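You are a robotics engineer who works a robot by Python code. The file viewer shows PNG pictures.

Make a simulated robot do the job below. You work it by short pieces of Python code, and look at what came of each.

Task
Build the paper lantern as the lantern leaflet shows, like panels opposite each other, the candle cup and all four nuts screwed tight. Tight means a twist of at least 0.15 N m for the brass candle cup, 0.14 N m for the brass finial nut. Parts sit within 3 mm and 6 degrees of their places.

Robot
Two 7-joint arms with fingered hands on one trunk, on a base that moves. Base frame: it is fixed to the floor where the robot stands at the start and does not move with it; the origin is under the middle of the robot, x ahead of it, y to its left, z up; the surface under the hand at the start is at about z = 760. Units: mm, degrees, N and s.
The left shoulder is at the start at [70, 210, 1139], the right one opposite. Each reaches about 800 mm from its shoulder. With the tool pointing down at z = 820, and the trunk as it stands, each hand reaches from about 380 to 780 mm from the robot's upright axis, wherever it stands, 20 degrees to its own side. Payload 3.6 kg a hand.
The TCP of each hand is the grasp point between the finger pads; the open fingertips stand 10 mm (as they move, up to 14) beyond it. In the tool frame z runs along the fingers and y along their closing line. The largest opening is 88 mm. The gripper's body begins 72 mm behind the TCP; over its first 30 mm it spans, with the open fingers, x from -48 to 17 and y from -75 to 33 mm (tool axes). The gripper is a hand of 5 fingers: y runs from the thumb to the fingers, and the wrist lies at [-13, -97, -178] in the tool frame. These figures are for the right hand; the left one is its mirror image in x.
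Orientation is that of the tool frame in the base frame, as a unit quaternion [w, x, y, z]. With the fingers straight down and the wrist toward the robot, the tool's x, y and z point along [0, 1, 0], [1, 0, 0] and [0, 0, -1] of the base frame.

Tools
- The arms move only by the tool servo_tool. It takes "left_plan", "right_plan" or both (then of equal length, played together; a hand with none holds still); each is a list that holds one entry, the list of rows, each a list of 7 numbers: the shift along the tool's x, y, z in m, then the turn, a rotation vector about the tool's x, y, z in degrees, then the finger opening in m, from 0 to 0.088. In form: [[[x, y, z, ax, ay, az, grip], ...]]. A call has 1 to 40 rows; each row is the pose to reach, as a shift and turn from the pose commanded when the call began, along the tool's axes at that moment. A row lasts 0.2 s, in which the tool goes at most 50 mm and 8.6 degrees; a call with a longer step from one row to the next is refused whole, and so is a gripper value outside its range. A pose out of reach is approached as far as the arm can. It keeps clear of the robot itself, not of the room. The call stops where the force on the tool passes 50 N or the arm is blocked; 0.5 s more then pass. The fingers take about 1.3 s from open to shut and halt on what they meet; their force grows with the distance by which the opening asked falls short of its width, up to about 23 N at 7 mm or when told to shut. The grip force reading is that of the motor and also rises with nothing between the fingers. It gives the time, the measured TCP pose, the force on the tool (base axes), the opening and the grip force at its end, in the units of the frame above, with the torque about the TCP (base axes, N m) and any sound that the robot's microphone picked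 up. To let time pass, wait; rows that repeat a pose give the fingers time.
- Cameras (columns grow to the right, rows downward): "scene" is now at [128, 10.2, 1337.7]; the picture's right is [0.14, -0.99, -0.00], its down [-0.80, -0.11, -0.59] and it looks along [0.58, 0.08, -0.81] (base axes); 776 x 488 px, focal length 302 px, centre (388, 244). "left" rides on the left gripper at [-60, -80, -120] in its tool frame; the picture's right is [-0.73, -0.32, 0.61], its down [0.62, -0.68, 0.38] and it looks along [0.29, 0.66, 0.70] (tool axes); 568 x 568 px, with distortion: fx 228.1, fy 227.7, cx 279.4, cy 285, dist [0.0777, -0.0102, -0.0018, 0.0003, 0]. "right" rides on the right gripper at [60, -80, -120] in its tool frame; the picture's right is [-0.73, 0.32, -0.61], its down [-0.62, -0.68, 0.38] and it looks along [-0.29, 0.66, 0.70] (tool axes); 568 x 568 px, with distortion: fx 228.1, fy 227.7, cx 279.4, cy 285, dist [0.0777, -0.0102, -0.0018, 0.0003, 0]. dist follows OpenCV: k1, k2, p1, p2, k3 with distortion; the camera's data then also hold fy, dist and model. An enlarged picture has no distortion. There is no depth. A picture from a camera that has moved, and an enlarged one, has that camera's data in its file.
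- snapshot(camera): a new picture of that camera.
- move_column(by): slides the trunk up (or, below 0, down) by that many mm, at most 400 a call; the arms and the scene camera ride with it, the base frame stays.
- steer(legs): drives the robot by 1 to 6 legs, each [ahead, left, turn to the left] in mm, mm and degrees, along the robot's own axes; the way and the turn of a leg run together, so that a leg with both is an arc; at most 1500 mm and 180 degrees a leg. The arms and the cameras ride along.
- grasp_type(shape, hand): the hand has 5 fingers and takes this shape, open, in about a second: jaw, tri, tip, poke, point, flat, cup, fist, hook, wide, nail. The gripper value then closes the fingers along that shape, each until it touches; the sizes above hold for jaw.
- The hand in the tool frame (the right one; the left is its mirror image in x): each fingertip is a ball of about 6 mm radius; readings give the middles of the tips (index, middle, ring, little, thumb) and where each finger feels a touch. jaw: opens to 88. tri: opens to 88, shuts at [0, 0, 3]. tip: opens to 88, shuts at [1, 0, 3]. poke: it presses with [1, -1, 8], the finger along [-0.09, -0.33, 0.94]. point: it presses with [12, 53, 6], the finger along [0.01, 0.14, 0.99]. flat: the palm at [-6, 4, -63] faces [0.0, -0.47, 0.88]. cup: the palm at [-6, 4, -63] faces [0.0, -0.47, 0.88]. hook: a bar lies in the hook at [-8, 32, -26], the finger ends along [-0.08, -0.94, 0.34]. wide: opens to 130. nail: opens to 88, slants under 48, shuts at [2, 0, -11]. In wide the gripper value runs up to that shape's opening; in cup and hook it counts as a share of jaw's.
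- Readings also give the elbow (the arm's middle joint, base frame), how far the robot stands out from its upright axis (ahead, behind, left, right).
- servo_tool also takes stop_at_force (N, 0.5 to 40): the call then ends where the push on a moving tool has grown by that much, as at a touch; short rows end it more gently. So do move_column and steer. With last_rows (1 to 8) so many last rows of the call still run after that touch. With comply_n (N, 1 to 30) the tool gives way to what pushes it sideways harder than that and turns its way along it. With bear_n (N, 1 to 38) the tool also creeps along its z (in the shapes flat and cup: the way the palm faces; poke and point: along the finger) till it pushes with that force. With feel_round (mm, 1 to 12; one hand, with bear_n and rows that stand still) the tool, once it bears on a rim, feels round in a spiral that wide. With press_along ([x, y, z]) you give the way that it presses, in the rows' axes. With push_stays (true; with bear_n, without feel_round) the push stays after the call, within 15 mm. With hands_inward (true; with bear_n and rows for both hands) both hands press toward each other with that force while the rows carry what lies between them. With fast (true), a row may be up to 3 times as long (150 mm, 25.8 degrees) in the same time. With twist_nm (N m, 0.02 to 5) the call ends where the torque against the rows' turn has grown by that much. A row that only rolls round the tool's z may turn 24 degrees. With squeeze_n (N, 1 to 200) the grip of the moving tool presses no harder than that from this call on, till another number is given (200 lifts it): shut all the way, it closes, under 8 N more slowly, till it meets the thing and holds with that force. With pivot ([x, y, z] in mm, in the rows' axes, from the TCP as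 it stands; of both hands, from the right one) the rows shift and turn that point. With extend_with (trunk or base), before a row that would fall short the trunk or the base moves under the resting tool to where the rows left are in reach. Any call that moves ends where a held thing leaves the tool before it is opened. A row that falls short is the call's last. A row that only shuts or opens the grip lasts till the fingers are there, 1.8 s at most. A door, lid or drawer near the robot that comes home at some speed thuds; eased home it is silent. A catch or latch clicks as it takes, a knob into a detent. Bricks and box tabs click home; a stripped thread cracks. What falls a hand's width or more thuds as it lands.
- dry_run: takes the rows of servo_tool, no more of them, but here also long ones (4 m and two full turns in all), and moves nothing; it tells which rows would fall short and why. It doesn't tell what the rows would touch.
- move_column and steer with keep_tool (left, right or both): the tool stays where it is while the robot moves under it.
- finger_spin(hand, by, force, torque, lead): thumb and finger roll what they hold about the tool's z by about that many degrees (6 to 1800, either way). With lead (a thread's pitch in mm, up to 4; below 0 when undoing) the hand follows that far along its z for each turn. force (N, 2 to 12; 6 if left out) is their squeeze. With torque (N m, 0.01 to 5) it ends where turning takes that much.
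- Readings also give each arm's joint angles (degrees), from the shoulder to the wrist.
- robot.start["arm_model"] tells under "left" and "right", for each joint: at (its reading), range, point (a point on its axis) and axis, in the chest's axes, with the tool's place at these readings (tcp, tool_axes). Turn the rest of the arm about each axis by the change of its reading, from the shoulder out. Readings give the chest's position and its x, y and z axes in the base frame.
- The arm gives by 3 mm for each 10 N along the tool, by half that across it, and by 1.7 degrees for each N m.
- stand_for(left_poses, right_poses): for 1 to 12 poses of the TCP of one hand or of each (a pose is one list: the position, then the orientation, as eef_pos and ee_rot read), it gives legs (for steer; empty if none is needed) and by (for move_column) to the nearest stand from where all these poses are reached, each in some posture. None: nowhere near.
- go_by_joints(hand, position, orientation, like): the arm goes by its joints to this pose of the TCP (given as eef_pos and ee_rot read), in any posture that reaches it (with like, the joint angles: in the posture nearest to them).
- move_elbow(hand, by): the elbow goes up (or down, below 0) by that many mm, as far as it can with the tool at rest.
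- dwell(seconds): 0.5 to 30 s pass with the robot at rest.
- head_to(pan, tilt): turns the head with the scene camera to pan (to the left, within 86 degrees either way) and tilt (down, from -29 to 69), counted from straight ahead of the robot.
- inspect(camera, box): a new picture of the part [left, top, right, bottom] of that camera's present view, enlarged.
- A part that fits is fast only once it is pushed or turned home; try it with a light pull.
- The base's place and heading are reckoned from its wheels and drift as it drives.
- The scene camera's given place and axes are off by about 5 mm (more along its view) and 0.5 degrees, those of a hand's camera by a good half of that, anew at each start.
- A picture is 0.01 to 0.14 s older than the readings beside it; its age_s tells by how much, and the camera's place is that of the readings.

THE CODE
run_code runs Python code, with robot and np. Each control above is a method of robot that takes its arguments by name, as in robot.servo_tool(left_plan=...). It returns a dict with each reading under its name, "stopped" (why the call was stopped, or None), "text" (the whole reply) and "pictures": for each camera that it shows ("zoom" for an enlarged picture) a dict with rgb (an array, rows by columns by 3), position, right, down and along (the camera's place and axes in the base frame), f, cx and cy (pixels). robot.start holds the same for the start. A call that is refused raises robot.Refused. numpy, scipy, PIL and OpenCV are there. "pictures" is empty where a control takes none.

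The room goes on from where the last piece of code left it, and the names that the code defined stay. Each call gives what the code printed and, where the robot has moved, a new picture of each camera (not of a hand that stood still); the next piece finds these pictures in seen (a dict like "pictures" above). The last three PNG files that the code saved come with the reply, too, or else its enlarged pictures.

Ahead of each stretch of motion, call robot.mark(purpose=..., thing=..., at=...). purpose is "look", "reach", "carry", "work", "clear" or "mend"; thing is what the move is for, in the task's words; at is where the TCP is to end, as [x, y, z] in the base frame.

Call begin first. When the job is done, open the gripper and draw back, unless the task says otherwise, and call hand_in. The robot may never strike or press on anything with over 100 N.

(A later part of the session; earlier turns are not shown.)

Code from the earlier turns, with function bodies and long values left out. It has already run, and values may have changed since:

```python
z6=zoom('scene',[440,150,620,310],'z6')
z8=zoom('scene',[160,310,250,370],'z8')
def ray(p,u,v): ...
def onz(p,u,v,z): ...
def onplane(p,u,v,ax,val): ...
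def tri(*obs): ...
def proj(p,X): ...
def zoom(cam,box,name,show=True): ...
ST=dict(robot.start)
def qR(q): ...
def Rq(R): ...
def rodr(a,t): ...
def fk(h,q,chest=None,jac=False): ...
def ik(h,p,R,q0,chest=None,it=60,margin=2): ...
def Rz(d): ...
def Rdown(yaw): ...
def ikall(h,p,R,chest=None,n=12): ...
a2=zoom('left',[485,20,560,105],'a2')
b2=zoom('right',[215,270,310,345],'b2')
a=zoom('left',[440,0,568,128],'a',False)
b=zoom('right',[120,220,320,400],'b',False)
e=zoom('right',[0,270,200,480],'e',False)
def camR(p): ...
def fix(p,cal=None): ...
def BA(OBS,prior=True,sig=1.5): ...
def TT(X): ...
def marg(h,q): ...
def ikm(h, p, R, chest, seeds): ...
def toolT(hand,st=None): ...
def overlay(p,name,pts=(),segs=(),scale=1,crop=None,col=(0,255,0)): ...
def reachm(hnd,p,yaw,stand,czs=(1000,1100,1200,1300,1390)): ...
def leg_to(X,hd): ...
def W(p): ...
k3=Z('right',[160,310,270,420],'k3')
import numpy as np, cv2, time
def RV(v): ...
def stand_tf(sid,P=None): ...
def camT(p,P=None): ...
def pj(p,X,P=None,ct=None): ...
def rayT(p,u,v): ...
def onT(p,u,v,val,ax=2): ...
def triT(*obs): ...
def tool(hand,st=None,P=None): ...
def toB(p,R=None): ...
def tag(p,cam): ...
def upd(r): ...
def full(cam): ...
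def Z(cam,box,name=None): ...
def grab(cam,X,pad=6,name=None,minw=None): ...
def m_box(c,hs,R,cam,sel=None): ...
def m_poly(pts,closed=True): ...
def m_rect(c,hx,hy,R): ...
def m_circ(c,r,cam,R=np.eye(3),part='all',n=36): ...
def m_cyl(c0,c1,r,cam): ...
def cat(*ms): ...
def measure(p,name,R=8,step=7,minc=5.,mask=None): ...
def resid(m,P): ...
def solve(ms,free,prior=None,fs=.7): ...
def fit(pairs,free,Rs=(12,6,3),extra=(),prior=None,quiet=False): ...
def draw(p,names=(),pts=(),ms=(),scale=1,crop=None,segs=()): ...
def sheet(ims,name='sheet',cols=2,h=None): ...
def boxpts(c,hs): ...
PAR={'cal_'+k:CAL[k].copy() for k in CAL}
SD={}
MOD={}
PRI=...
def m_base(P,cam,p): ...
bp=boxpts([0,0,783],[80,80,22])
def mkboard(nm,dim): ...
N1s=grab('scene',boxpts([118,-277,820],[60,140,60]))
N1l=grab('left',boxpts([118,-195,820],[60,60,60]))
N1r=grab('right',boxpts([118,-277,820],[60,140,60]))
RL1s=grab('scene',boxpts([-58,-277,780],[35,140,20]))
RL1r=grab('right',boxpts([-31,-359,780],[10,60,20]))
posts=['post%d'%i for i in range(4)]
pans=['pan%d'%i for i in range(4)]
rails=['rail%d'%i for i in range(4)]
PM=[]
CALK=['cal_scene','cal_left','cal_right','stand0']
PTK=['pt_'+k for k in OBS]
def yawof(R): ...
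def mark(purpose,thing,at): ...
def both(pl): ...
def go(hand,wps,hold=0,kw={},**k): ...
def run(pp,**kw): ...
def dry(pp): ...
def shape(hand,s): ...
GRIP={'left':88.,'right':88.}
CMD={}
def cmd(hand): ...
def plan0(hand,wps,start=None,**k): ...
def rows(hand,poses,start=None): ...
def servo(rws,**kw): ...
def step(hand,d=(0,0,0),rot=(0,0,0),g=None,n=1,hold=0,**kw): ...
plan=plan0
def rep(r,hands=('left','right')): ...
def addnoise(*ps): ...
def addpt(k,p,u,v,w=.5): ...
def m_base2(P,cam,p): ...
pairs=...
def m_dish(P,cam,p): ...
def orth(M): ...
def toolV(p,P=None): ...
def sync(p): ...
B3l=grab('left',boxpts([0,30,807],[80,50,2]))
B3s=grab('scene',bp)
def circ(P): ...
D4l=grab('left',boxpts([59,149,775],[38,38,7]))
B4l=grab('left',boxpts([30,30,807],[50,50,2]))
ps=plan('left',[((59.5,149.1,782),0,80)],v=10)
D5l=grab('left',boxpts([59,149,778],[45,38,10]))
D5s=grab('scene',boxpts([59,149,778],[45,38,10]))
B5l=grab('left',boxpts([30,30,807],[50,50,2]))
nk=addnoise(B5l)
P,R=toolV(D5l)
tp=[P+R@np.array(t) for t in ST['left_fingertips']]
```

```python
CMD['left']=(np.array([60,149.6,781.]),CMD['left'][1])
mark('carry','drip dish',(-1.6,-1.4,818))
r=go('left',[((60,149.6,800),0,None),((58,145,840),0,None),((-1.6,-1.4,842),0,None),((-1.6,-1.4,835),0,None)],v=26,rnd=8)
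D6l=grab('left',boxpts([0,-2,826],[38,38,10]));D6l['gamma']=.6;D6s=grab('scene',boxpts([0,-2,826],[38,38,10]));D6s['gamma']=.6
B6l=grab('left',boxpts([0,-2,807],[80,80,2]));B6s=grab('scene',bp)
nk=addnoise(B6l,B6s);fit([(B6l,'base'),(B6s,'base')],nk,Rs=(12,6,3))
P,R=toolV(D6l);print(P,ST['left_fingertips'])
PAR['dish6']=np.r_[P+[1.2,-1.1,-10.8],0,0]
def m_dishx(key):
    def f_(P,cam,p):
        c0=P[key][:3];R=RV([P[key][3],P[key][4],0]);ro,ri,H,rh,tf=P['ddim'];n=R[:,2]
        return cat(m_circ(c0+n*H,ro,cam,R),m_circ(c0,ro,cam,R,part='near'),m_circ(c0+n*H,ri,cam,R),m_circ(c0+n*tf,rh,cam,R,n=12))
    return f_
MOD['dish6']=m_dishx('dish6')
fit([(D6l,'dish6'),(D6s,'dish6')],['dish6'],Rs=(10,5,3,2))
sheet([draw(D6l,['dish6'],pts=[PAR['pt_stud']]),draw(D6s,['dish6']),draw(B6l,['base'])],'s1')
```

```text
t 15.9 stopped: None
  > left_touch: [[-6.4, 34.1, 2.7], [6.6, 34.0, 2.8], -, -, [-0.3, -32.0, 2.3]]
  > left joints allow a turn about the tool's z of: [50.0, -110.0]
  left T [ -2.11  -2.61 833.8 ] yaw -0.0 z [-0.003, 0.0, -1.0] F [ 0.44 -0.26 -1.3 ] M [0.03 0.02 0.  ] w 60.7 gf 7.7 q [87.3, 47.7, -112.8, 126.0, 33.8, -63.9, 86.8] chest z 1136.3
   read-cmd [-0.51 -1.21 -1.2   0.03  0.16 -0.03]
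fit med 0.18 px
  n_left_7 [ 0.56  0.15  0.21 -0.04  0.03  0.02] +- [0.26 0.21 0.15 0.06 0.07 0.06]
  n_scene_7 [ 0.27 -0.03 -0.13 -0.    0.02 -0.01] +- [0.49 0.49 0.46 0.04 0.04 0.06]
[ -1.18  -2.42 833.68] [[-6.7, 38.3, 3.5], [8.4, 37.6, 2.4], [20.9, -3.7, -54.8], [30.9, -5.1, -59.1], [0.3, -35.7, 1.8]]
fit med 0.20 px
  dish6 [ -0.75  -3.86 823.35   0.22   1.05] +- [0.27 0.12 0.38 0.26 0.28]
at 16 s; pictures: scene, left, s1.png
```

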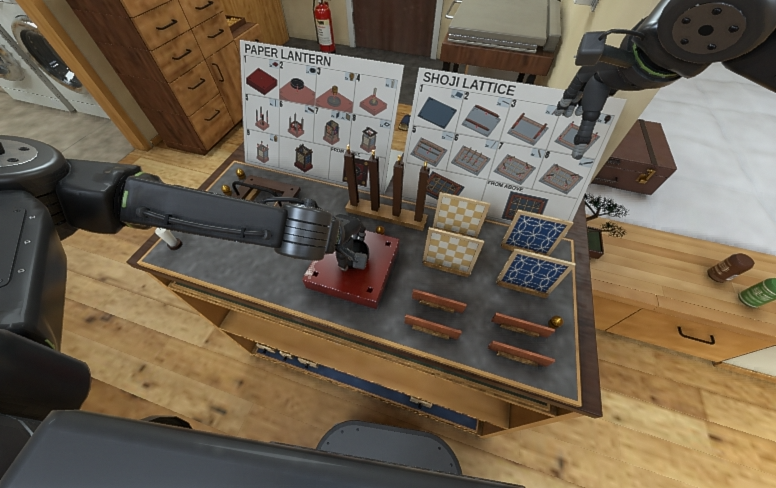

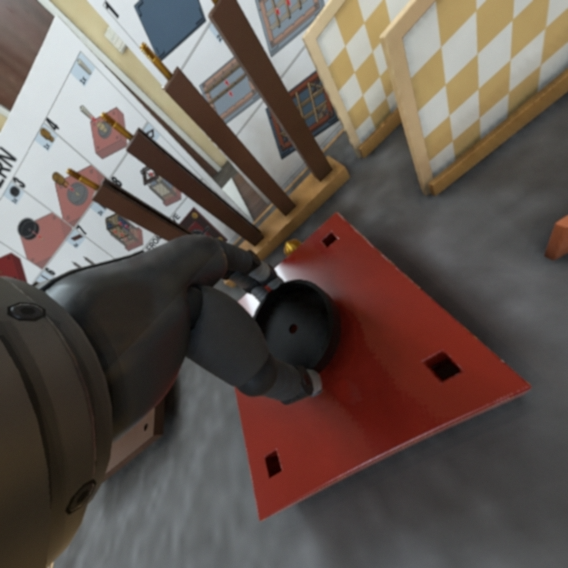

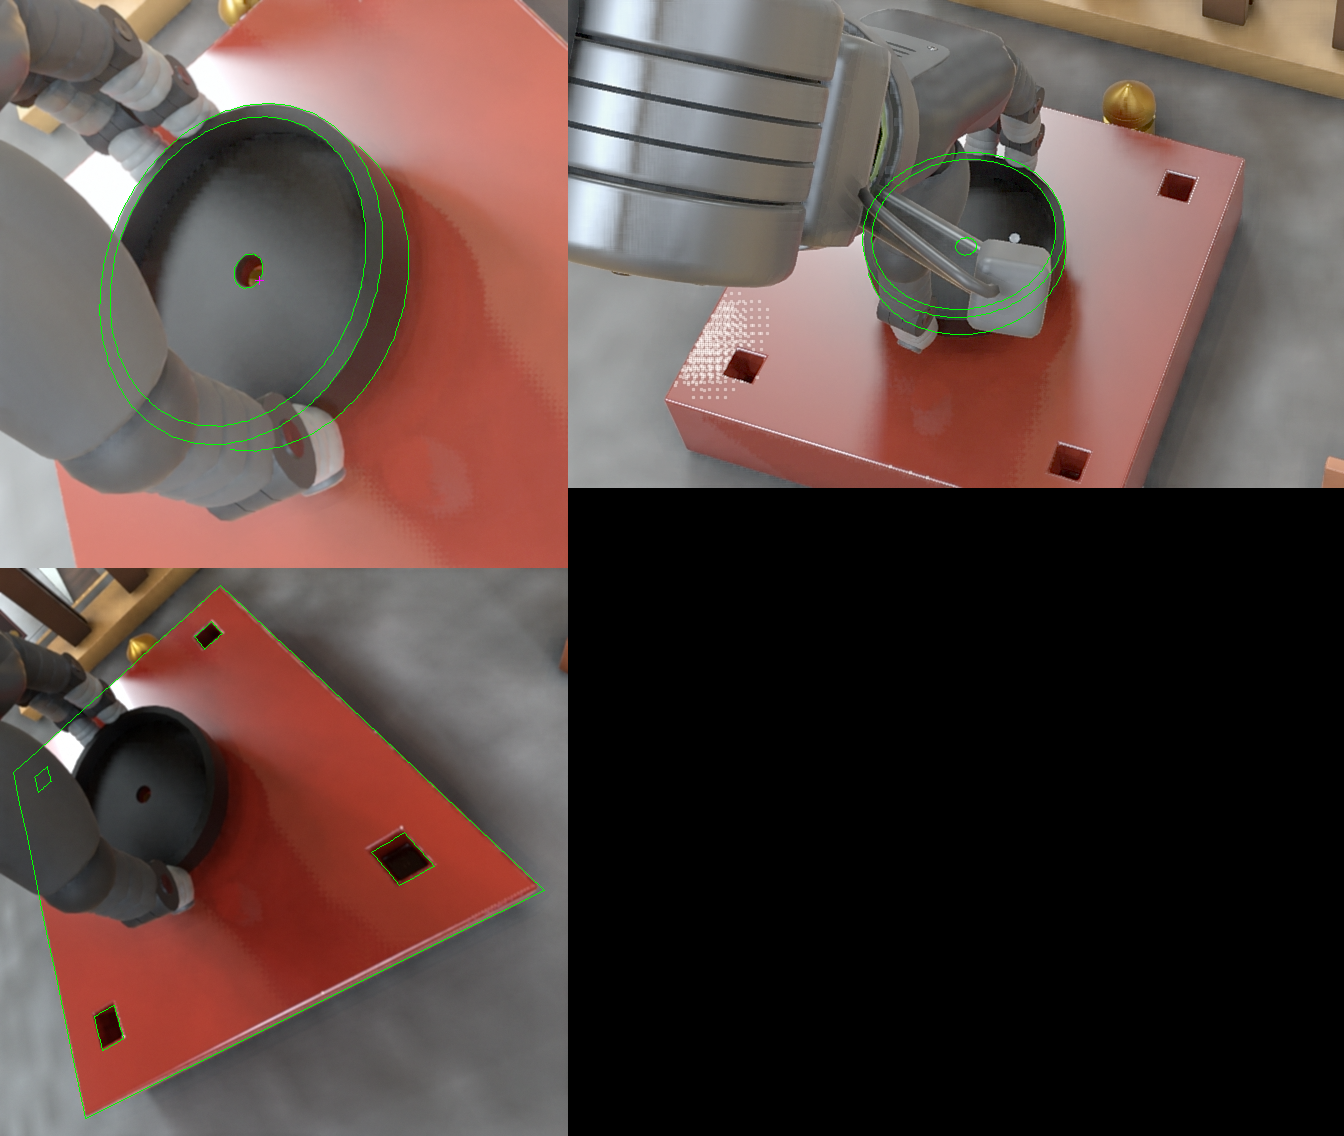

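```python
def rel(hand,ds,g=None,**kw):
    """rows as shifts (table axes, from the present command), optional turn"""
    p,R=cmd(hand);g=GRIP[hand] if g is None else g;rw=[]
    for d in ds:
        d=list(d);gg=g
        if len(d) in(4,7):gg=d.pop()
        rot=np.array(d[3:6],float) if len(d)==6 else np.zeros(3)
        rw.append([float(x) for x in np.r_[R.T@np.array(d[:3],float)/1000,R.T@rot,gg/1000]])
    return servo({hand:rw},**kw)
sync(D6l)
r=rel('left',[(.4,1.3,-1.5),(.4,1.3,-4),(.4,1.3,-7),(.4,1.3,-11),(.4,1.3,-14),(.4,1.3,-16.3)],kw=None) if False else rel('left',[(.4,1.3,-1.5),(.4,1.3,-4),(.4,1.3,-7),(.4,1.3,-11),(.4,1.3,-14),(.4,1.3,-16.3)],stop_at_force=4)
D7l=grab('left',boxpts([0,-2,812],[38,38,10]));D7l['gamma']=.6
B7l=grab('left',boxpts([0,-2,807],[80,80,2]));nk=addnoise(B7l);fit([(B7l,'base')],nk,Rs=(12,6,3))
P,R=toolV(D7l);print(P);PAR['dish6'][:3]=P+[.4,-1.4,-10.3]
fit([(D7l,'dish6')],['dish6'],Rs=(10,5,3,2))
sheet([draw(D7l,['dish6'],pts=[PAR['pt_stud']])],'s1')
```

```text
visual-cmd [ 0.42 -1.02 -1.32] [ 0.03  0.15 -0.05]
t 17.7 stopped: None
  > left_touch: [[-6.8, 33.6, 3.0], [7.0, 34.7, 4.6], -, -, [0.3, -31.4, 1.9]]
  > left joints allow a turn about the tool's z of: [50.0, -110.0]
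  left T [ -2.84  -1.08 819.6 ] yaw -0.2 z [-0.001, 0.004, -1.0] F [ 0.81 -0.71  1.6 ] M [-0.01 -0.1  -0.06] w 60.8 gf 7.9 q [85.0, 47.6, -113.3, 124.7, 31.1, -62.9, 87.3] chest z 1136.4
   read-cmd [-2.07  0.04  2.22  0.22 -0.11 -0.14]
fit med 0.21 px
  n_left_8 [ 0.88  0.51  1.04 -0.03  0.06  0.04] +- [0.25 0.19 0.14 0.06 0.07 0.06]
[ -1.27  -0.66 818.78]
fit med 0.12 px
  dish6 [ -0.37  -2.14 808.25   0.02   0.56] +- [0.31 0.13 0.42 0.3  0.32]
at 18 s; pictures: scene, left, s1.png
```

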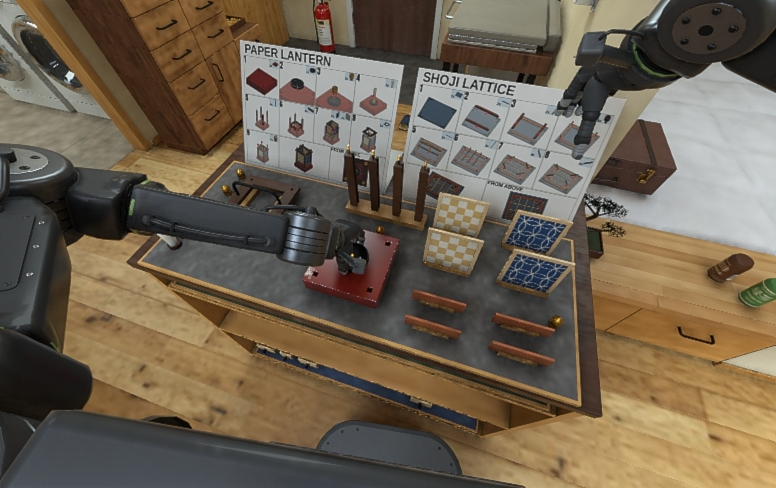

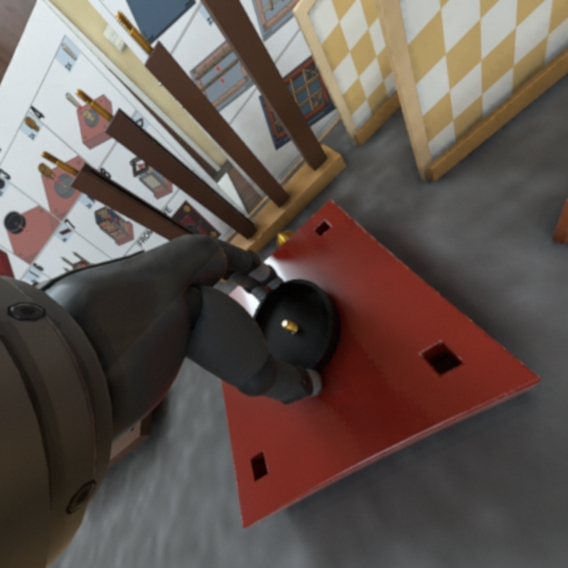

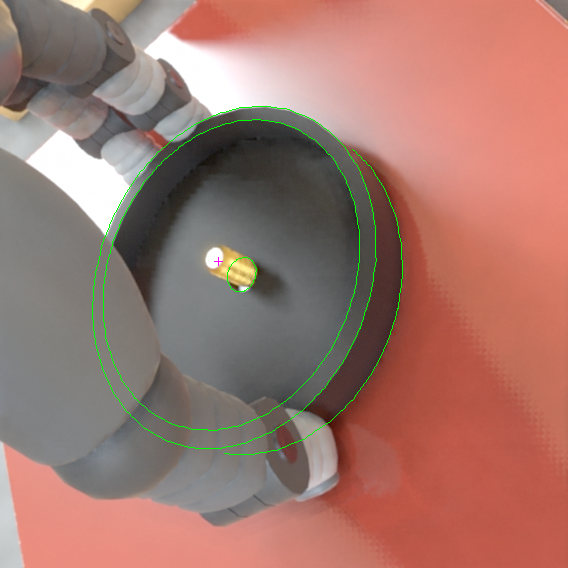

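```python
PAR['zt'][0]=770.2
for zr in [778,782]:print('ring',zr,circ([onT(z8,u,v,zr) for u,v in [(385,240),(425,245),(446,280),(430,330),(385,362),(335,358),(315,325)]]))
print('ring bottom',circ([onT(z8,u,v,770.2) for u,v in [(455,262),(467,295),(458,330),(425,364),(385,376),(345,368)]]))
for zc in [825,830,835,840]:print(zc,circ([onT(z8,u,v,zc) for u,v in [(214,250),(235,203),(292,179),(328,205),(315,255),(250,286)]]))
for zc in [795,800,805]:
    print(zc,'a2',circ([onT(a2,u,v,zc) for u,v in [(167,214),(178,190),(205,163),(245,140),(277,130),(180,231),(215,229),(250,214),(277,198)]]),
      'k3',circ([onT(k3,u,v,zc) for u,v in [(286,246),(300,234),(320,232),(340,245),(351,268),(350,288),(343,299)]]))
print('cup foot',circ([onT(a2,u,v,770.2) for u,v in [(194,330),(205,339),(230,336),(255,326),(275,314)]]))
for n in pans+rails:PAR[n][3]=0
PAR['ndim'][2]=110;PAR['rdim'][2]=30
pairs2=[(p,n) for p in [z6,N1s,N1r,b] for n in pans]+[(k3,'pan2'),(b2,'pan2'),(a,'pan2'),(a,'pan0'),(N1l,'pan0'),(N1l,'pan1')]+[(p,n) for p in [z6,RL1s] for n in rails]+[(e,'rail0'),(e,'rail1'),(RL1r,'rail2')]
for n in pans:PAR[n][3]=2.5
ms2=fit(pairs2,pans+rails+['rdim','ndim'],Rs=(14,8,4,3))
sheet([draw(RL1s,rails),draw(RL1r,rails),draw(N1s,pans),draw(N1r,pans)],'s1')
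```

```text
ring 778 (array([-73.02, 410.71]), np.float64(14.15671390364267))
ring 782 (array([-74.66, 408.61]), np.float64(14.056304788459137))
ring bottom (array([-73.48, 410.09]), np.float64(14.475608568445704))
825 (array([-72.67, 410.92]), np.float64(11.503228477759237))
830 (array([-74.9 , 408.06]), np.float64(11.391970358715144))
835 (array([-77.14, 405.19]), np.float64(11.280712239673395))
840 (array([-79.38, 402.32]), np.float64(11.169454120621033))
795 a2 (array([ 207.16, -367.77]), np.float64(14.109995027355271)) k3 (array([ 205.05, -361.78]), np.float64(14.390197046425904))
800 a2 (array([ 203.7 , -360.82]), np.float64(13.920373834421754)) k3 (array([ 203.06, -360.49]), np.float64(14.217538423462404))
805 a2 (array([ 200.24, -353.88]), np.float64(13.730752640992602)) k3 (array([ 201.08, -359.21]), np.float64(14.044879800507477))
cup foot (array([ 201.53, -359.05]), np.float64(9.39806058137682))
fit med 0.14 px
  pan0 [ 161.69 -192.7     0.42    2.4 ] +- [0.16 0.06 0.07 0.09]
  pan1 [  60.86 -193.29    0.3     2.56] +- [0.19 0.07 0.07 0.11]
  pan2 [ 162.58 -353.68    0.19    2.39] +- [0.11 0.08 0.06 0.06]
  pan3 [  61.7  -354.34    0.27    2.56] +- [0.23 0.12 0.09 0.13]
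  rail0 [ -28.29 -194.21    0.36    1.41] +- [0.69 0.15 0.11 1.19]
  rail1 [ -83.8  -194.5     0.42    1.7 ] +- [0.44 0.16 0.09 0.78]
  rail2 [ -27.75 -355.18    0.44    1.99] +- [0.21 0.21 0.05 0.4 ]
  rail3 [ -82.03 -356.1     0.32    0.28] +- [0.62 0.29 0.11 1.06]
  rdim [53.3   0.23 33.58] +- [0.1  0.07 0.2 ]
  ndim [ 52.67   2.26 114.93] +- [0.05 0.06 0.08]
at 18 s; pictures: s1.png
```

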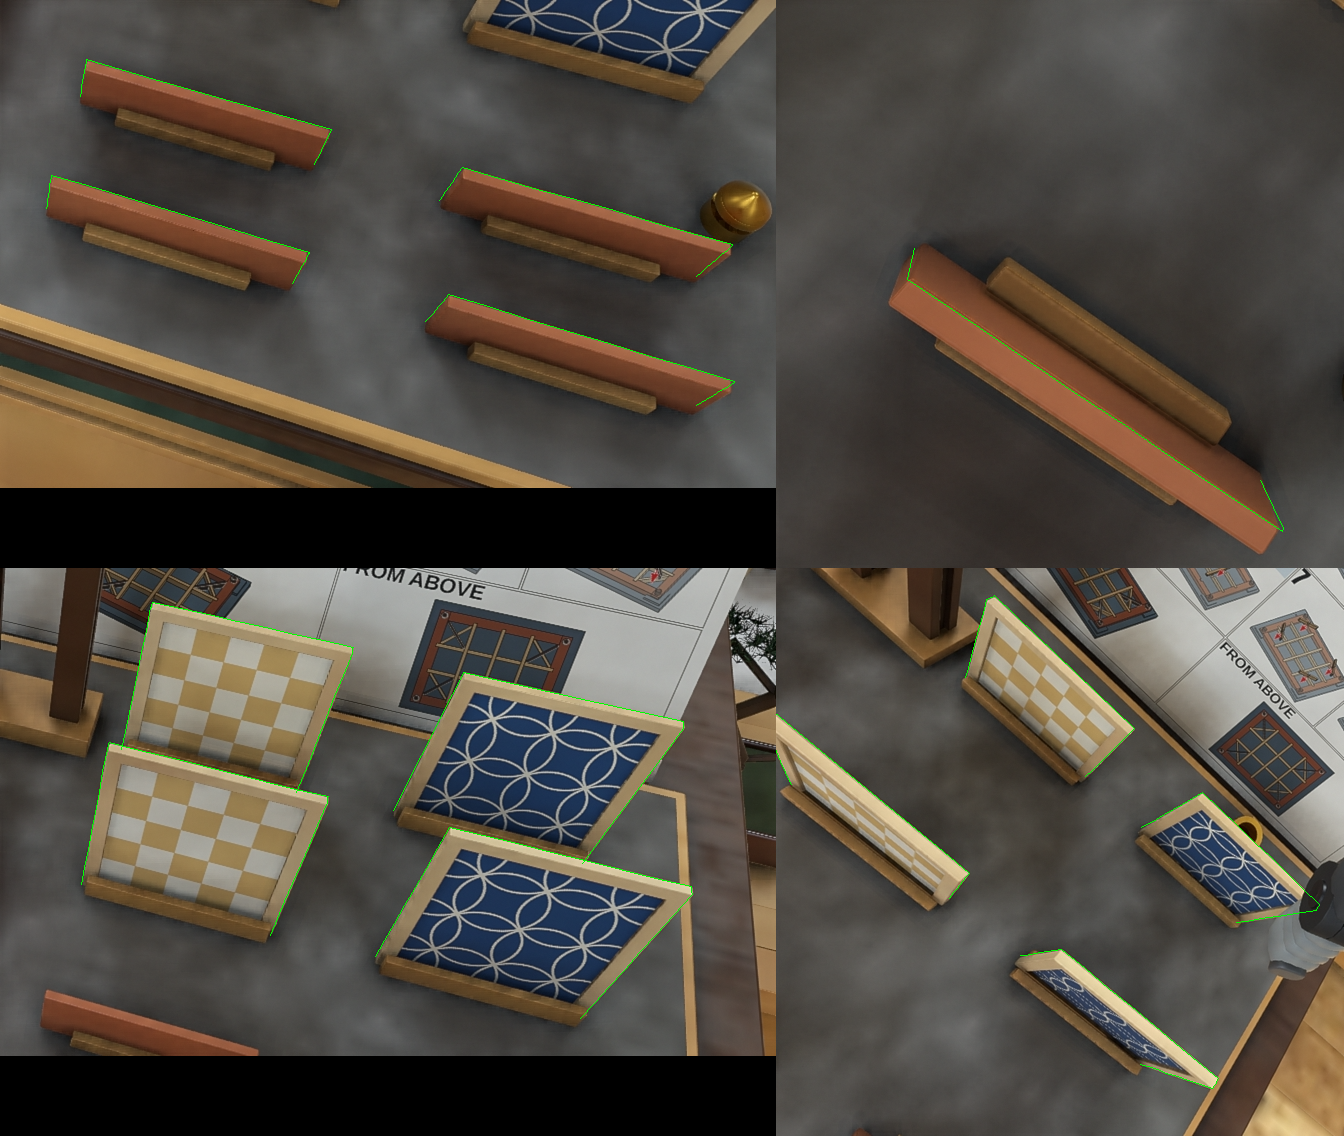

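```python
p0=cmd('left')[0]
mark('clear','drip dish',p0+[0,0,45])
r=rel('left',[(0,0,1,70),(0,0,2,78),(0,0,8,80),(0,0,26,80),(0,2,45,80)])
mark('reach','candle cup',(203,-360,793))
shape('right','tip')
pp=both({'left':([((-73.4,410,868),20,52)],),'right':([((203,-360,960),85,48),((203,-360,915),88,48)],)})
dry(pp)
r=run(pp)
```

```text
t 20.2 stopped: None
  > left joints allow a turn about the tool's z of: [40.0, -120.0]
  left T [ -2.73   1.64 862.4 ] yaw -0.0 z [-0.003, 0.0, -1.0] F [ 0.08 -0.67  0.  ] M [ 0.02  0.   -0.02] w 78.1 gf 0.0 q [90.6, 49.5, -111.2, 128.0, 38.5, -65.0, 84.2] chest z 1138.6
   read-cmd [-1.96  0.76  0.02 -0.    0.01  0.02]
t 21.1 stopped: None
  right T [ 128.25 -299.18 1092.4 ] yaw 10.2 z [0.0, 0.0, -1.0] F [ 0.04 -1.39  0.3 ] M [-0.02  0.05  0.03] w 86.0 gf 0.0 q [109.9, 52.6, -90.0, 110.6, 75.3, -81.1, 59.2] chest z 1138.6
[[0.0, 48.0, 2.8], [-7.5, -2.4, -35.5], [-21.2, -6.2, -43.9], [-30.6, -7.1, -47.1], [1.2, -49.6, 0.6]]
dry: every row is in reach
left fingertips at the last pose, as now bent (base frame): [[289.0, 380.0, 866.0], [279.0, 391.0, 866.0], [230.0, 369.0, 915.0], [224.0, 376.0, 920.0], [212.0, 327.0, 866.0]]
right fingertips at the last pose, as now bent (base frame): [[751.0, -234.0, 913.0], [774.0, -280.0, 950.0], [787.0, -279.0, 959.0], [797.0, -277.0, 962.0], [780.0, -327.0, 914.0]]
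t 25.6 stopped: None
  > left joints allow a turn about the tool's z of: [80.0, -70.0]
  > right joints allow a turn about the tool's z of: [170.0, -10.0]
  left T [-76.68 409.28 868.5 ] yaw 19.9 z [0.004, -0.001, -1.0] F [ 0.94 -0.33 -0.2 ] M [-0.02 -0.05 -0.01] w 53.1 gf 0.2 q [90.3, 93.6, -106.9, 95.2, 76.8, -37.1, 18.6] chest z 1139.6
  right T [ 201.35 -361.62  915.5 ] yaw 88.0 z [-0.004, -0.001, -1.0] F [-1.07  0.59 -0.3 ] M [-0.    0.02  0.  ] w 47.2 gf 0.0 q [83.4, 47.1, -86.5, 63.1, 120.9, -70.9, -68.8] chest z 1139.6
   read-cmd [-3.28 -0.72  0.5  -0.08 -0.24 -0.08]
   read-cmd [-1.65 -1.62  0.5  -0.07  0.25 -0.05]
at 26 s; pictures: scene, right, left
```

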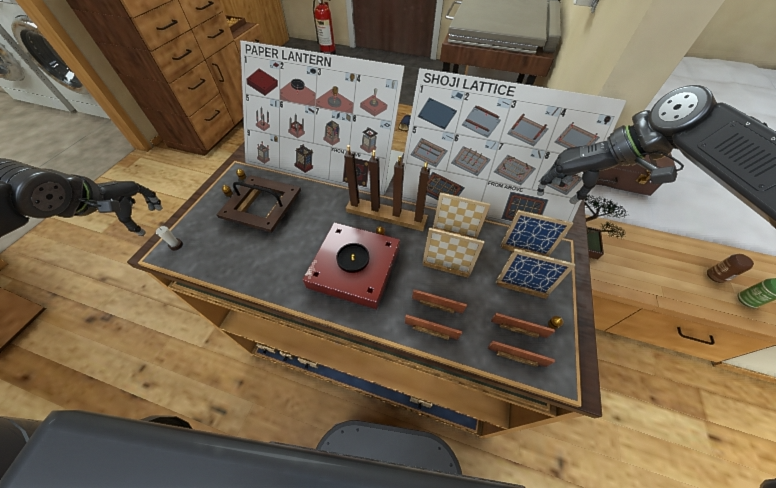

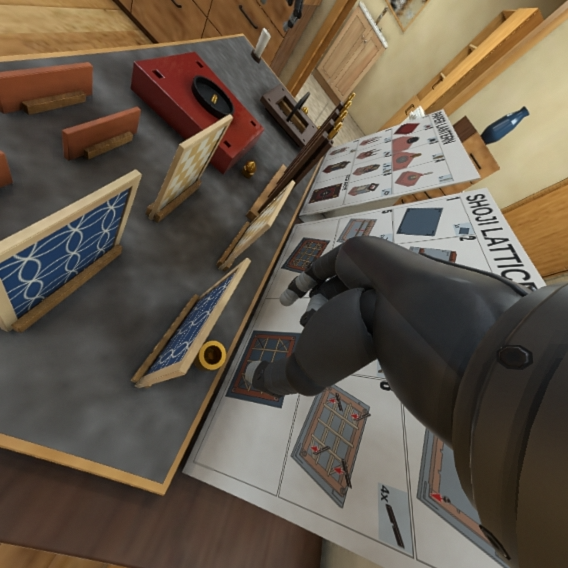

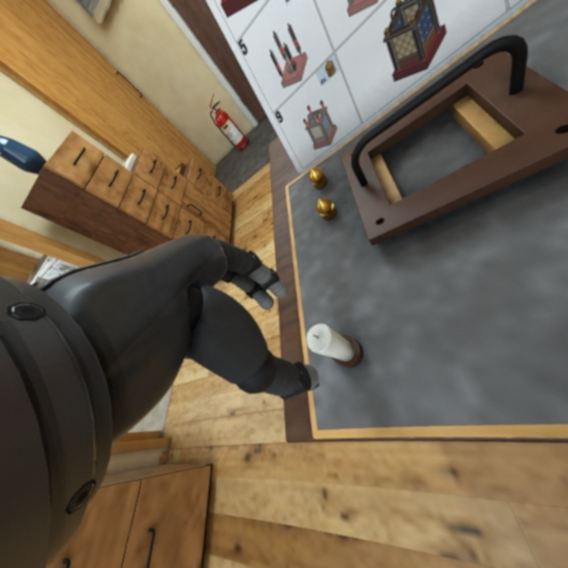

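```python
def mkboard(nm,dim):
    def f_(P,cam,p):
        u,v,yw,ln=P[nm];hl_,ht,H=P[dim];R=Rz(yw)@RV([0,ln,0]);c0=np.array([u,v,P['zt'][0]])
        sel=lambda ax,s,sil:(sil or s[2]>0) and not(ax!=2 and s[2]<0)
        return m_box(c0+R@[0,0,H/2],[ht,hl_,H/2],R,cam,sel)
    return f_
for n in pans:MOD[n]=mkboard(n,'ndim')
for n in rails:MOD[n]=mkboard(n,'rdim');PAR[n][0]=PAR[n][0]-1.5;PAR[n][3]=0
PAR['rdim']=np.array([52.7,2.3,33.]);PRI['rdim']=(PAR['rdim'].copy(),[1,.05,3])
def panbox(n): return boxpts([PAR[n][0]+2,PAR[n][1],828],[6,54,58])
def railbox(n): return boxpts([PAR[n][0],PAR[n][1],787],[6,54,18])
G9={n:grab('right',panbox(n)) for n in pans}
G9['base']=grab('right',boxpts([0,-2,790],[80,80,20]));G9['rail0']=grab('right',railbox('rail0'));G9['rail1']=grab('right',railbox('rail1'))
C9r=grab('right',boxpts([203,-360,785],[16,16,16]))
S9={'base':grab('scene',bp),'pans':grab('scene',boxpts([118,-277,828],[60,140,60])),'rails':grab('scene',boxpts([-58,-277,787],[35,140,20])),'posts':grab('scene',boxpts([166,-20,865],[15,100,95]))}
nk=addnoise(C9r,S9['base'])
prs=[(G9[n],n) for n in pans+['base']]
sheet([draw(G9[n],[n]) for n in pans+['base','rail0']],'s1',cols=3)
```

```text
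at 26 s; pictures: s1.png
```

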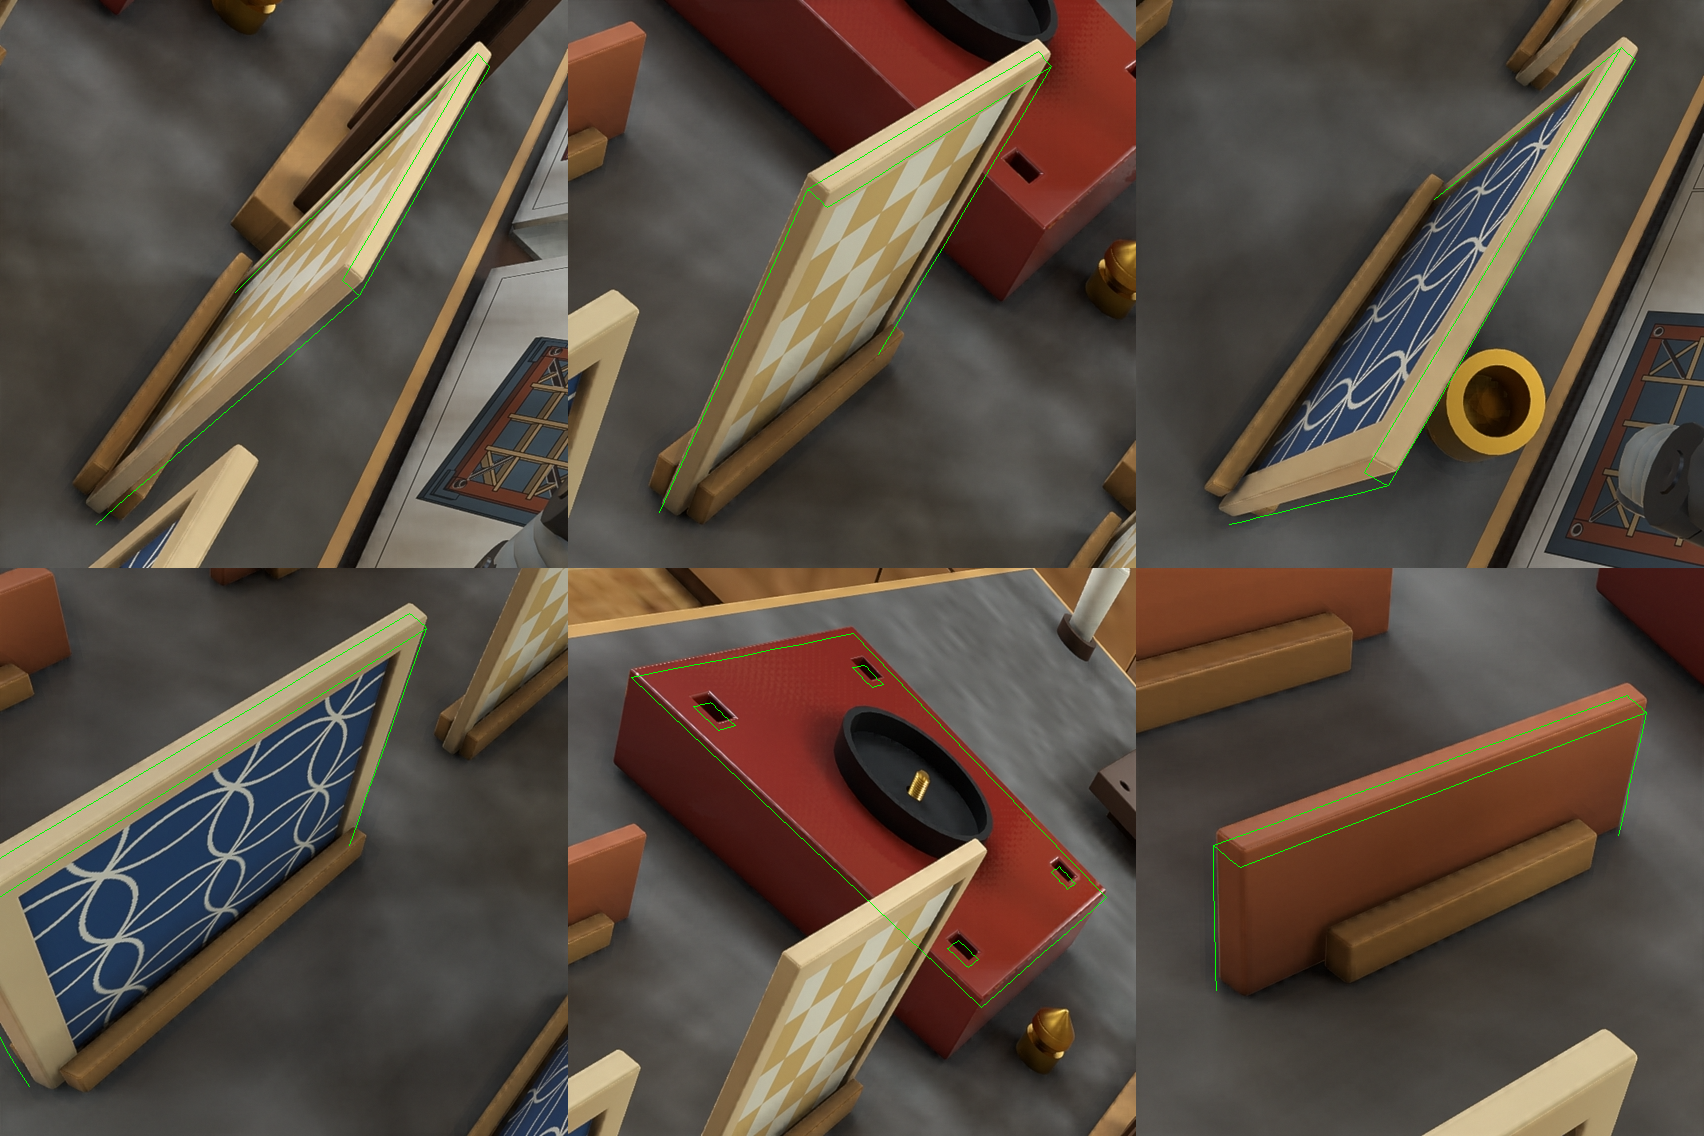

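```python
for k,u,v in [('h3',148,140),('h4',299,101),('h1',496,303),('h2',395,376),('nutB',495,442),('stud',354,207)]:addpt(k,G9['base'],u,v)
kk=nk[0]
PRI[kk]=(np.zeros(6),[3,3,3,.4,.4,.4])
fit([(G9[n],n) for n in pans+['base']],[kk],Rs=(16,10,5),extra=PM[-6:])
PRI[kk]=(np.zeros(6),[.7,.7,.7,.08,.08,.08])
for k in list(PRI):
    if k.startswith('n_'):PRI[k]=(np.zeros(6),[.7,.7,.7,.08,.08,.08])
ALL=pairs+[(p,'base') for p in [B3l,B3s,B4l,B6l,B6s,B7l,G9['base'],S9['base']]]+pairs2+[(G9[n],n) for n in pans+['rail0','rail1']]+[(S9['pans'],n) for n in pans]+[(S9['rails'],n) for n in rails]+[(S9['posts'],n) for n in posts]
ALL=[(p,n) for p,n in ALL if n!='baselow']
NK=addnoise(*[p for p,n in ALL])
PRI['zt']=(np.array([770.2]),[.3])
def gfit(ALL,Rs=(5,3),extra=()):
    NK=addnoise(*[p for p,n in ALL]);objs=sorted({n for p,n in ALL if n in PAR})
    free={k:None for k in CALK+PTK+NK+objs+['bdim','rdim','ndim']};free['pdim']=[0,1]
    t0=time.time();ms=fit(ALL,free,Rs=Rs,extra=PM+list(extra),quiet=True);print('time',time.time()-t0)
    for k in CALK+objs+['bdim','pdim','rdim','ndim']:print(k,PAR[k],SD[k])
    print('noise rms',np.sqrt(np.mean([PAR[k]**2 for k in NK],0)))
    return ms
ms=gfit(ALL)
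sheet([draw(G9[n],[n]) for n in ['pan2','base','rail0']]+[draw(S9['rails'],rails),draw(RL1r,['rail2'])],'s1',cols=3)
```

```text
fit med 0.31 px
  n_right_11 [-0.78  3.03  0.82 -0.08 -0.11  0.36] +- [0.13 0.09 0.09 0.01 0.03 0.02]
time 8.795024394989014
cal_scene [ 4.17 -3.17 -1.9  -0.18  0.2  -0.26] [1.07 1.   1.51 0.05 0.08 0.1 ]
cal_left [ 0.46  0.51  0.63  0.35 -0.09  0.01] [0.97 0.89 1.17 0.08 0.07 0.09]
cal_right [-1.56 -0.12 -0.46 -0.18 -0.16  0.3 ] [0.91 0.73 1.11 0.08 0.07 0.09]
stand0 [ 0.45 -3.97  0.43] [0.64 0.65 0.05]
base [ -0.01  -3.17   0.25 808.85] [0.81 0.75 0.11 1.29]
pan0 [ 161.01 -192.7     0.36    2.4 ] [0.64 0.59 0.12 0.06]
pan1 [  60.76 -193.23    0.28    2.47] [0.65 0.6  0.12 0.07]
pan2 [ 161.82 -352.97    0.31    2.36] [0.66 0.63 0.12 0.06]
pan3 [  61.43 -353.54    0.35    2.48] [0.68 0.64 0.12 0.09]
post0 [164.92  59.89   0.84   0.02   0.05] [0.89 0.78 0.34 0.05 0.12]
post1 [165.41   5.75   0.6    0.02  -0.02] [0.8  0.72 0.3  0.05 0.09]
post2 [165.43 -48.43   0.11   0.01   0.02] [0.74 0.68 0.32 0.05 0.08]
post3 [ 165.76 -102.43    0.37    0.03   -0.03] [0.69 0.64 0.31 0.05 0.08]
rail0 [ -29.44 -193.69    0.32    0.32] [0.7  0.66 0.12 0.25]
rail1 [ -84.77 -193.9     0.33    0.58] [0.75 0.72 0.12 0.29]
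rail2 [ -28.47 -353.96    0.26   -0.06] [0.72 0.7  0.12 0.31]
rail3 [ -83.63 -354.22    0.34    0.04] [0.83 0.76 0.14 0.61]
bdim [77.93 58.11  5.23] [0.14 0.11 0.03]
pdim [  8.68 937.02 777.  ] [0.02 1.26 0.  ]
rdim [52.32  2.37 34.82] [0.11 0.01 1.29]
ndim [ 52.39   2.41 116.04] [0.1  0.01 1.27]
noise rms [0.5  0.31 0.44 0.05 0.04 0.05]
at 26 s; pictures: s1.png
```

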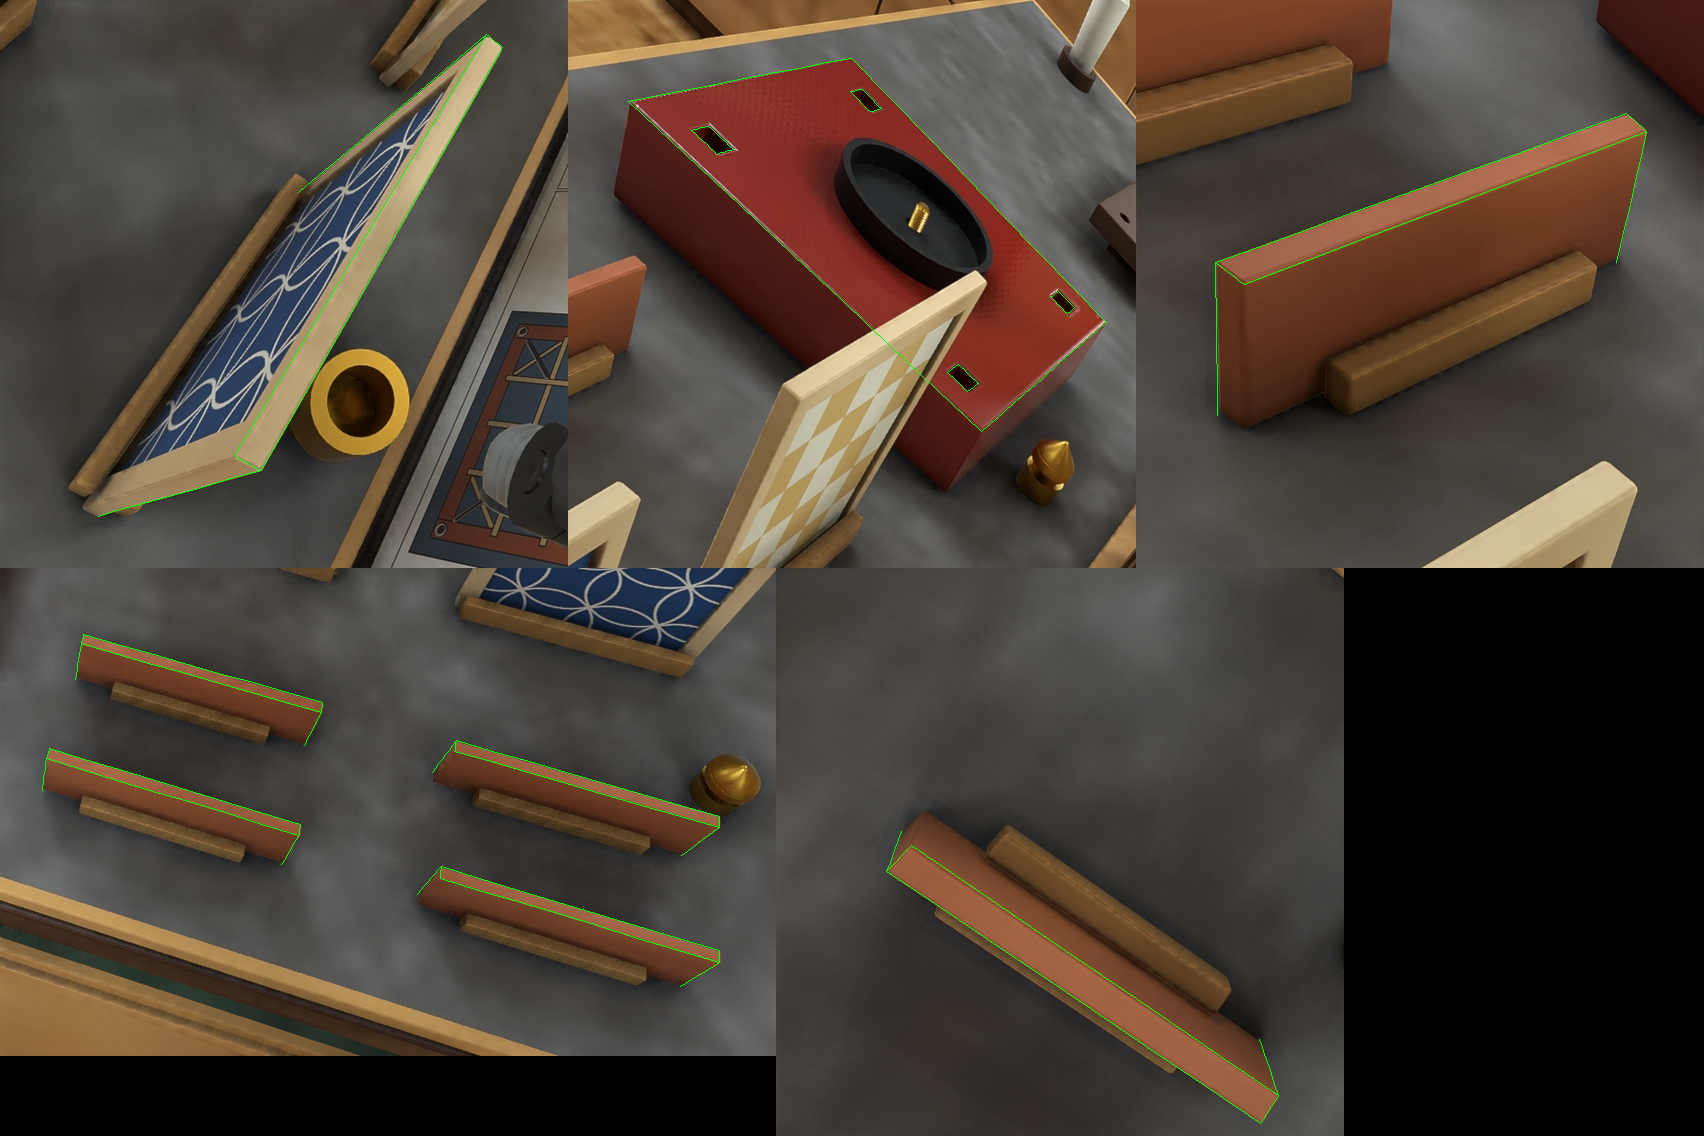

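```python
dz=771.6-PAR['zt'][0];PAR['zt'][0]+=dz;PAR['rdim'][2]-=dz;PAR['ndim'][2]-=dz
for n in pans:PAR[n][0]+=dz*np.tan(np.radians(PAR[n][3]))
PRI['zt']=(np.array([771.6]),[.3]);PRI['rdim']=(PAR['rdim'].copy(),[1,.05,3])
PAR['cup']=np.array([202.5,-359.5,771.6,0,0]);PAR['cdim']=np.array([14,9.5,30,15,9.3])
def m_cupx(key,low=True):
    def f_(P,cam,p):
        c0=P[key][:3];R=RV([P[key][3],P[key][4],0]);ro,ri,H,h1,rs=P['cdim'];n=R[:,2]
        L=[m_circ(c0+n*H,ro,cam,R,n=24),m_circ(c0+n*H,ri,cam,R,n=24),m_circ(c0+n*h1,ro,cam,R,part='near',n=24),m_cyl(c0+n*h1,c0+n*H,ro,cam)]
        if low:L+=[m_circ(c0,rs,cam,R,part='near',n=24),m_cyl(c0,c0+n*6,rs,cam)]
        return cat(*L)
    return f_
MOD['cup']=m_cupx('cup');MOD['cupT']=m_cupx('cup',False)
a2['mask']=lambda p,X,u:u[:,0]<272
k3['mask']=lambda p,X,u:(u[:,1]-240)<(u[:,0]-285)*0.93-4
fit([(C9r,'cupT'),(k3,'cupT'),(a2,'cup')],{'cup':[0,1],'cdim':None},Rs=(12,6,3))
sheet([draw(C9r,['cup']),draw(a2,['cup']),draw(k3,['cupT'])],'s1',cols=3)
print(toolV(C9r)[0],cmd('right')[0])
```

```text
fit med 0.10 px
  cup [ 201.55 -359.06  771.6     0.      0.  ] +- [0.04 0.03 0.   0.   0.  ]
  cdim [14.    9.52 31.55 15.37  9.19] +- [0.03 0.04 0.06 0.13 0.14]
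[ 200.6  -361.58  916.43] [ 203. -360.  915.]
at 26 s; pictures: s1.png
```

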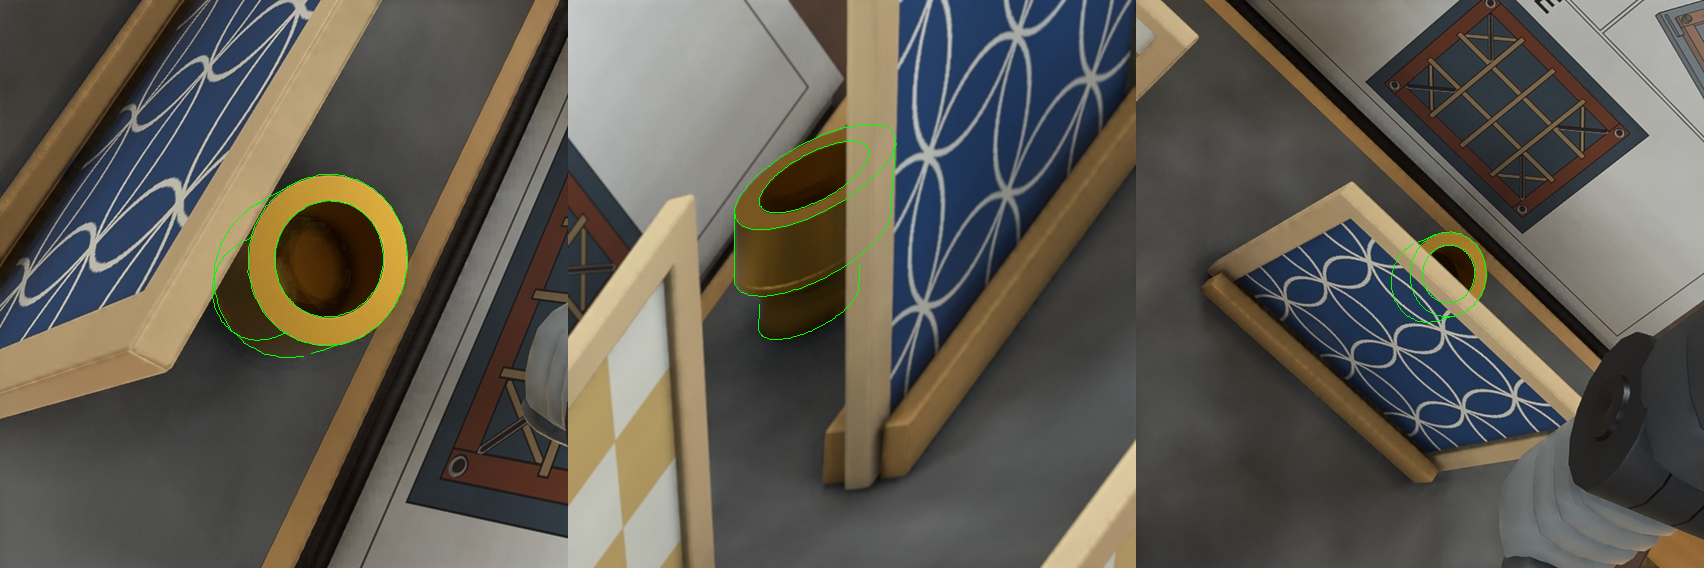

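```python
sync(C9r)
r=go('right',[((202.5,-359.1,820),89,46)],v=22)
def loc(cam,objs,Rs=(12,6,3),quiet=True):
    pics={}
    for n in objs:
        A,B,V=MOD[n](PAR,camT(full(cam))[0],None);pics[n]=grab(cam,np.r_[A[V],B[V]])
    nk=addnoise(*pics.values());ms=fit([(pics[n],n) for n in objs],nk,Rs=Rs,quiet=quiet)
    rs=np.concatenate([resid(m,PAR) for m in ms]);print('loc',cam,PAR[nk[0]],'+-',SD[nk[0]],'med %.2f inl %.2f'%(np.median(np.abs(rs)),np.mean(np.abs(rs)<1)))
    return pics
L10=loc('right',['pan0','pan2'])
C10=grab('right',boxpts([201.5,-359,787],[16,16,16]))
fit([(C10,'cup')],{'cup':[0,1]},Rs=(12,6,3));print(toolV(C10)[0])
sheet([draw(C10,['cup']),draw(L10['pan2'],['pan2'])],'s1')
```

```text
visual-cmd [-2.4  -1.58  1.43] [ 0.08  0.22 -0.24]
t 27.4 stopped: None
  > right joints allow a turn about the tool's z of: [40.0, -20.0]
  right T [ 203.42 -360.86  819.8 ] yaw 89.0 z [0.003, -0.005, -1.0] F [0.74 0.9  0.9 ] M [-0.03 -0.01  0.  ] w 45.8 gf 0.0 q [72.2, 41.9, -84.1, 54.2, 119.8, -65.6, -78.8] chest z 1139.6
   read-cmd [ 0.92 -1.76 -0.2  -0.27 -0.18  0.01]
loc right [-0.18 -0.59 -0.96 -0.01 -0.07 -0.06] +- [0.08 0.12 0.21 0.05 0.04 0.03] med 0.11 inl 0.98
fit med 0.15 px
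  cup [ 201.79 -358.86  771.6     0.      0.  ] +- [0.04 0.03 0.   0.   0.  ]
[ 202.57 -359.97  818.93]
at 27 s; pictures: scene, right, s1.png
```

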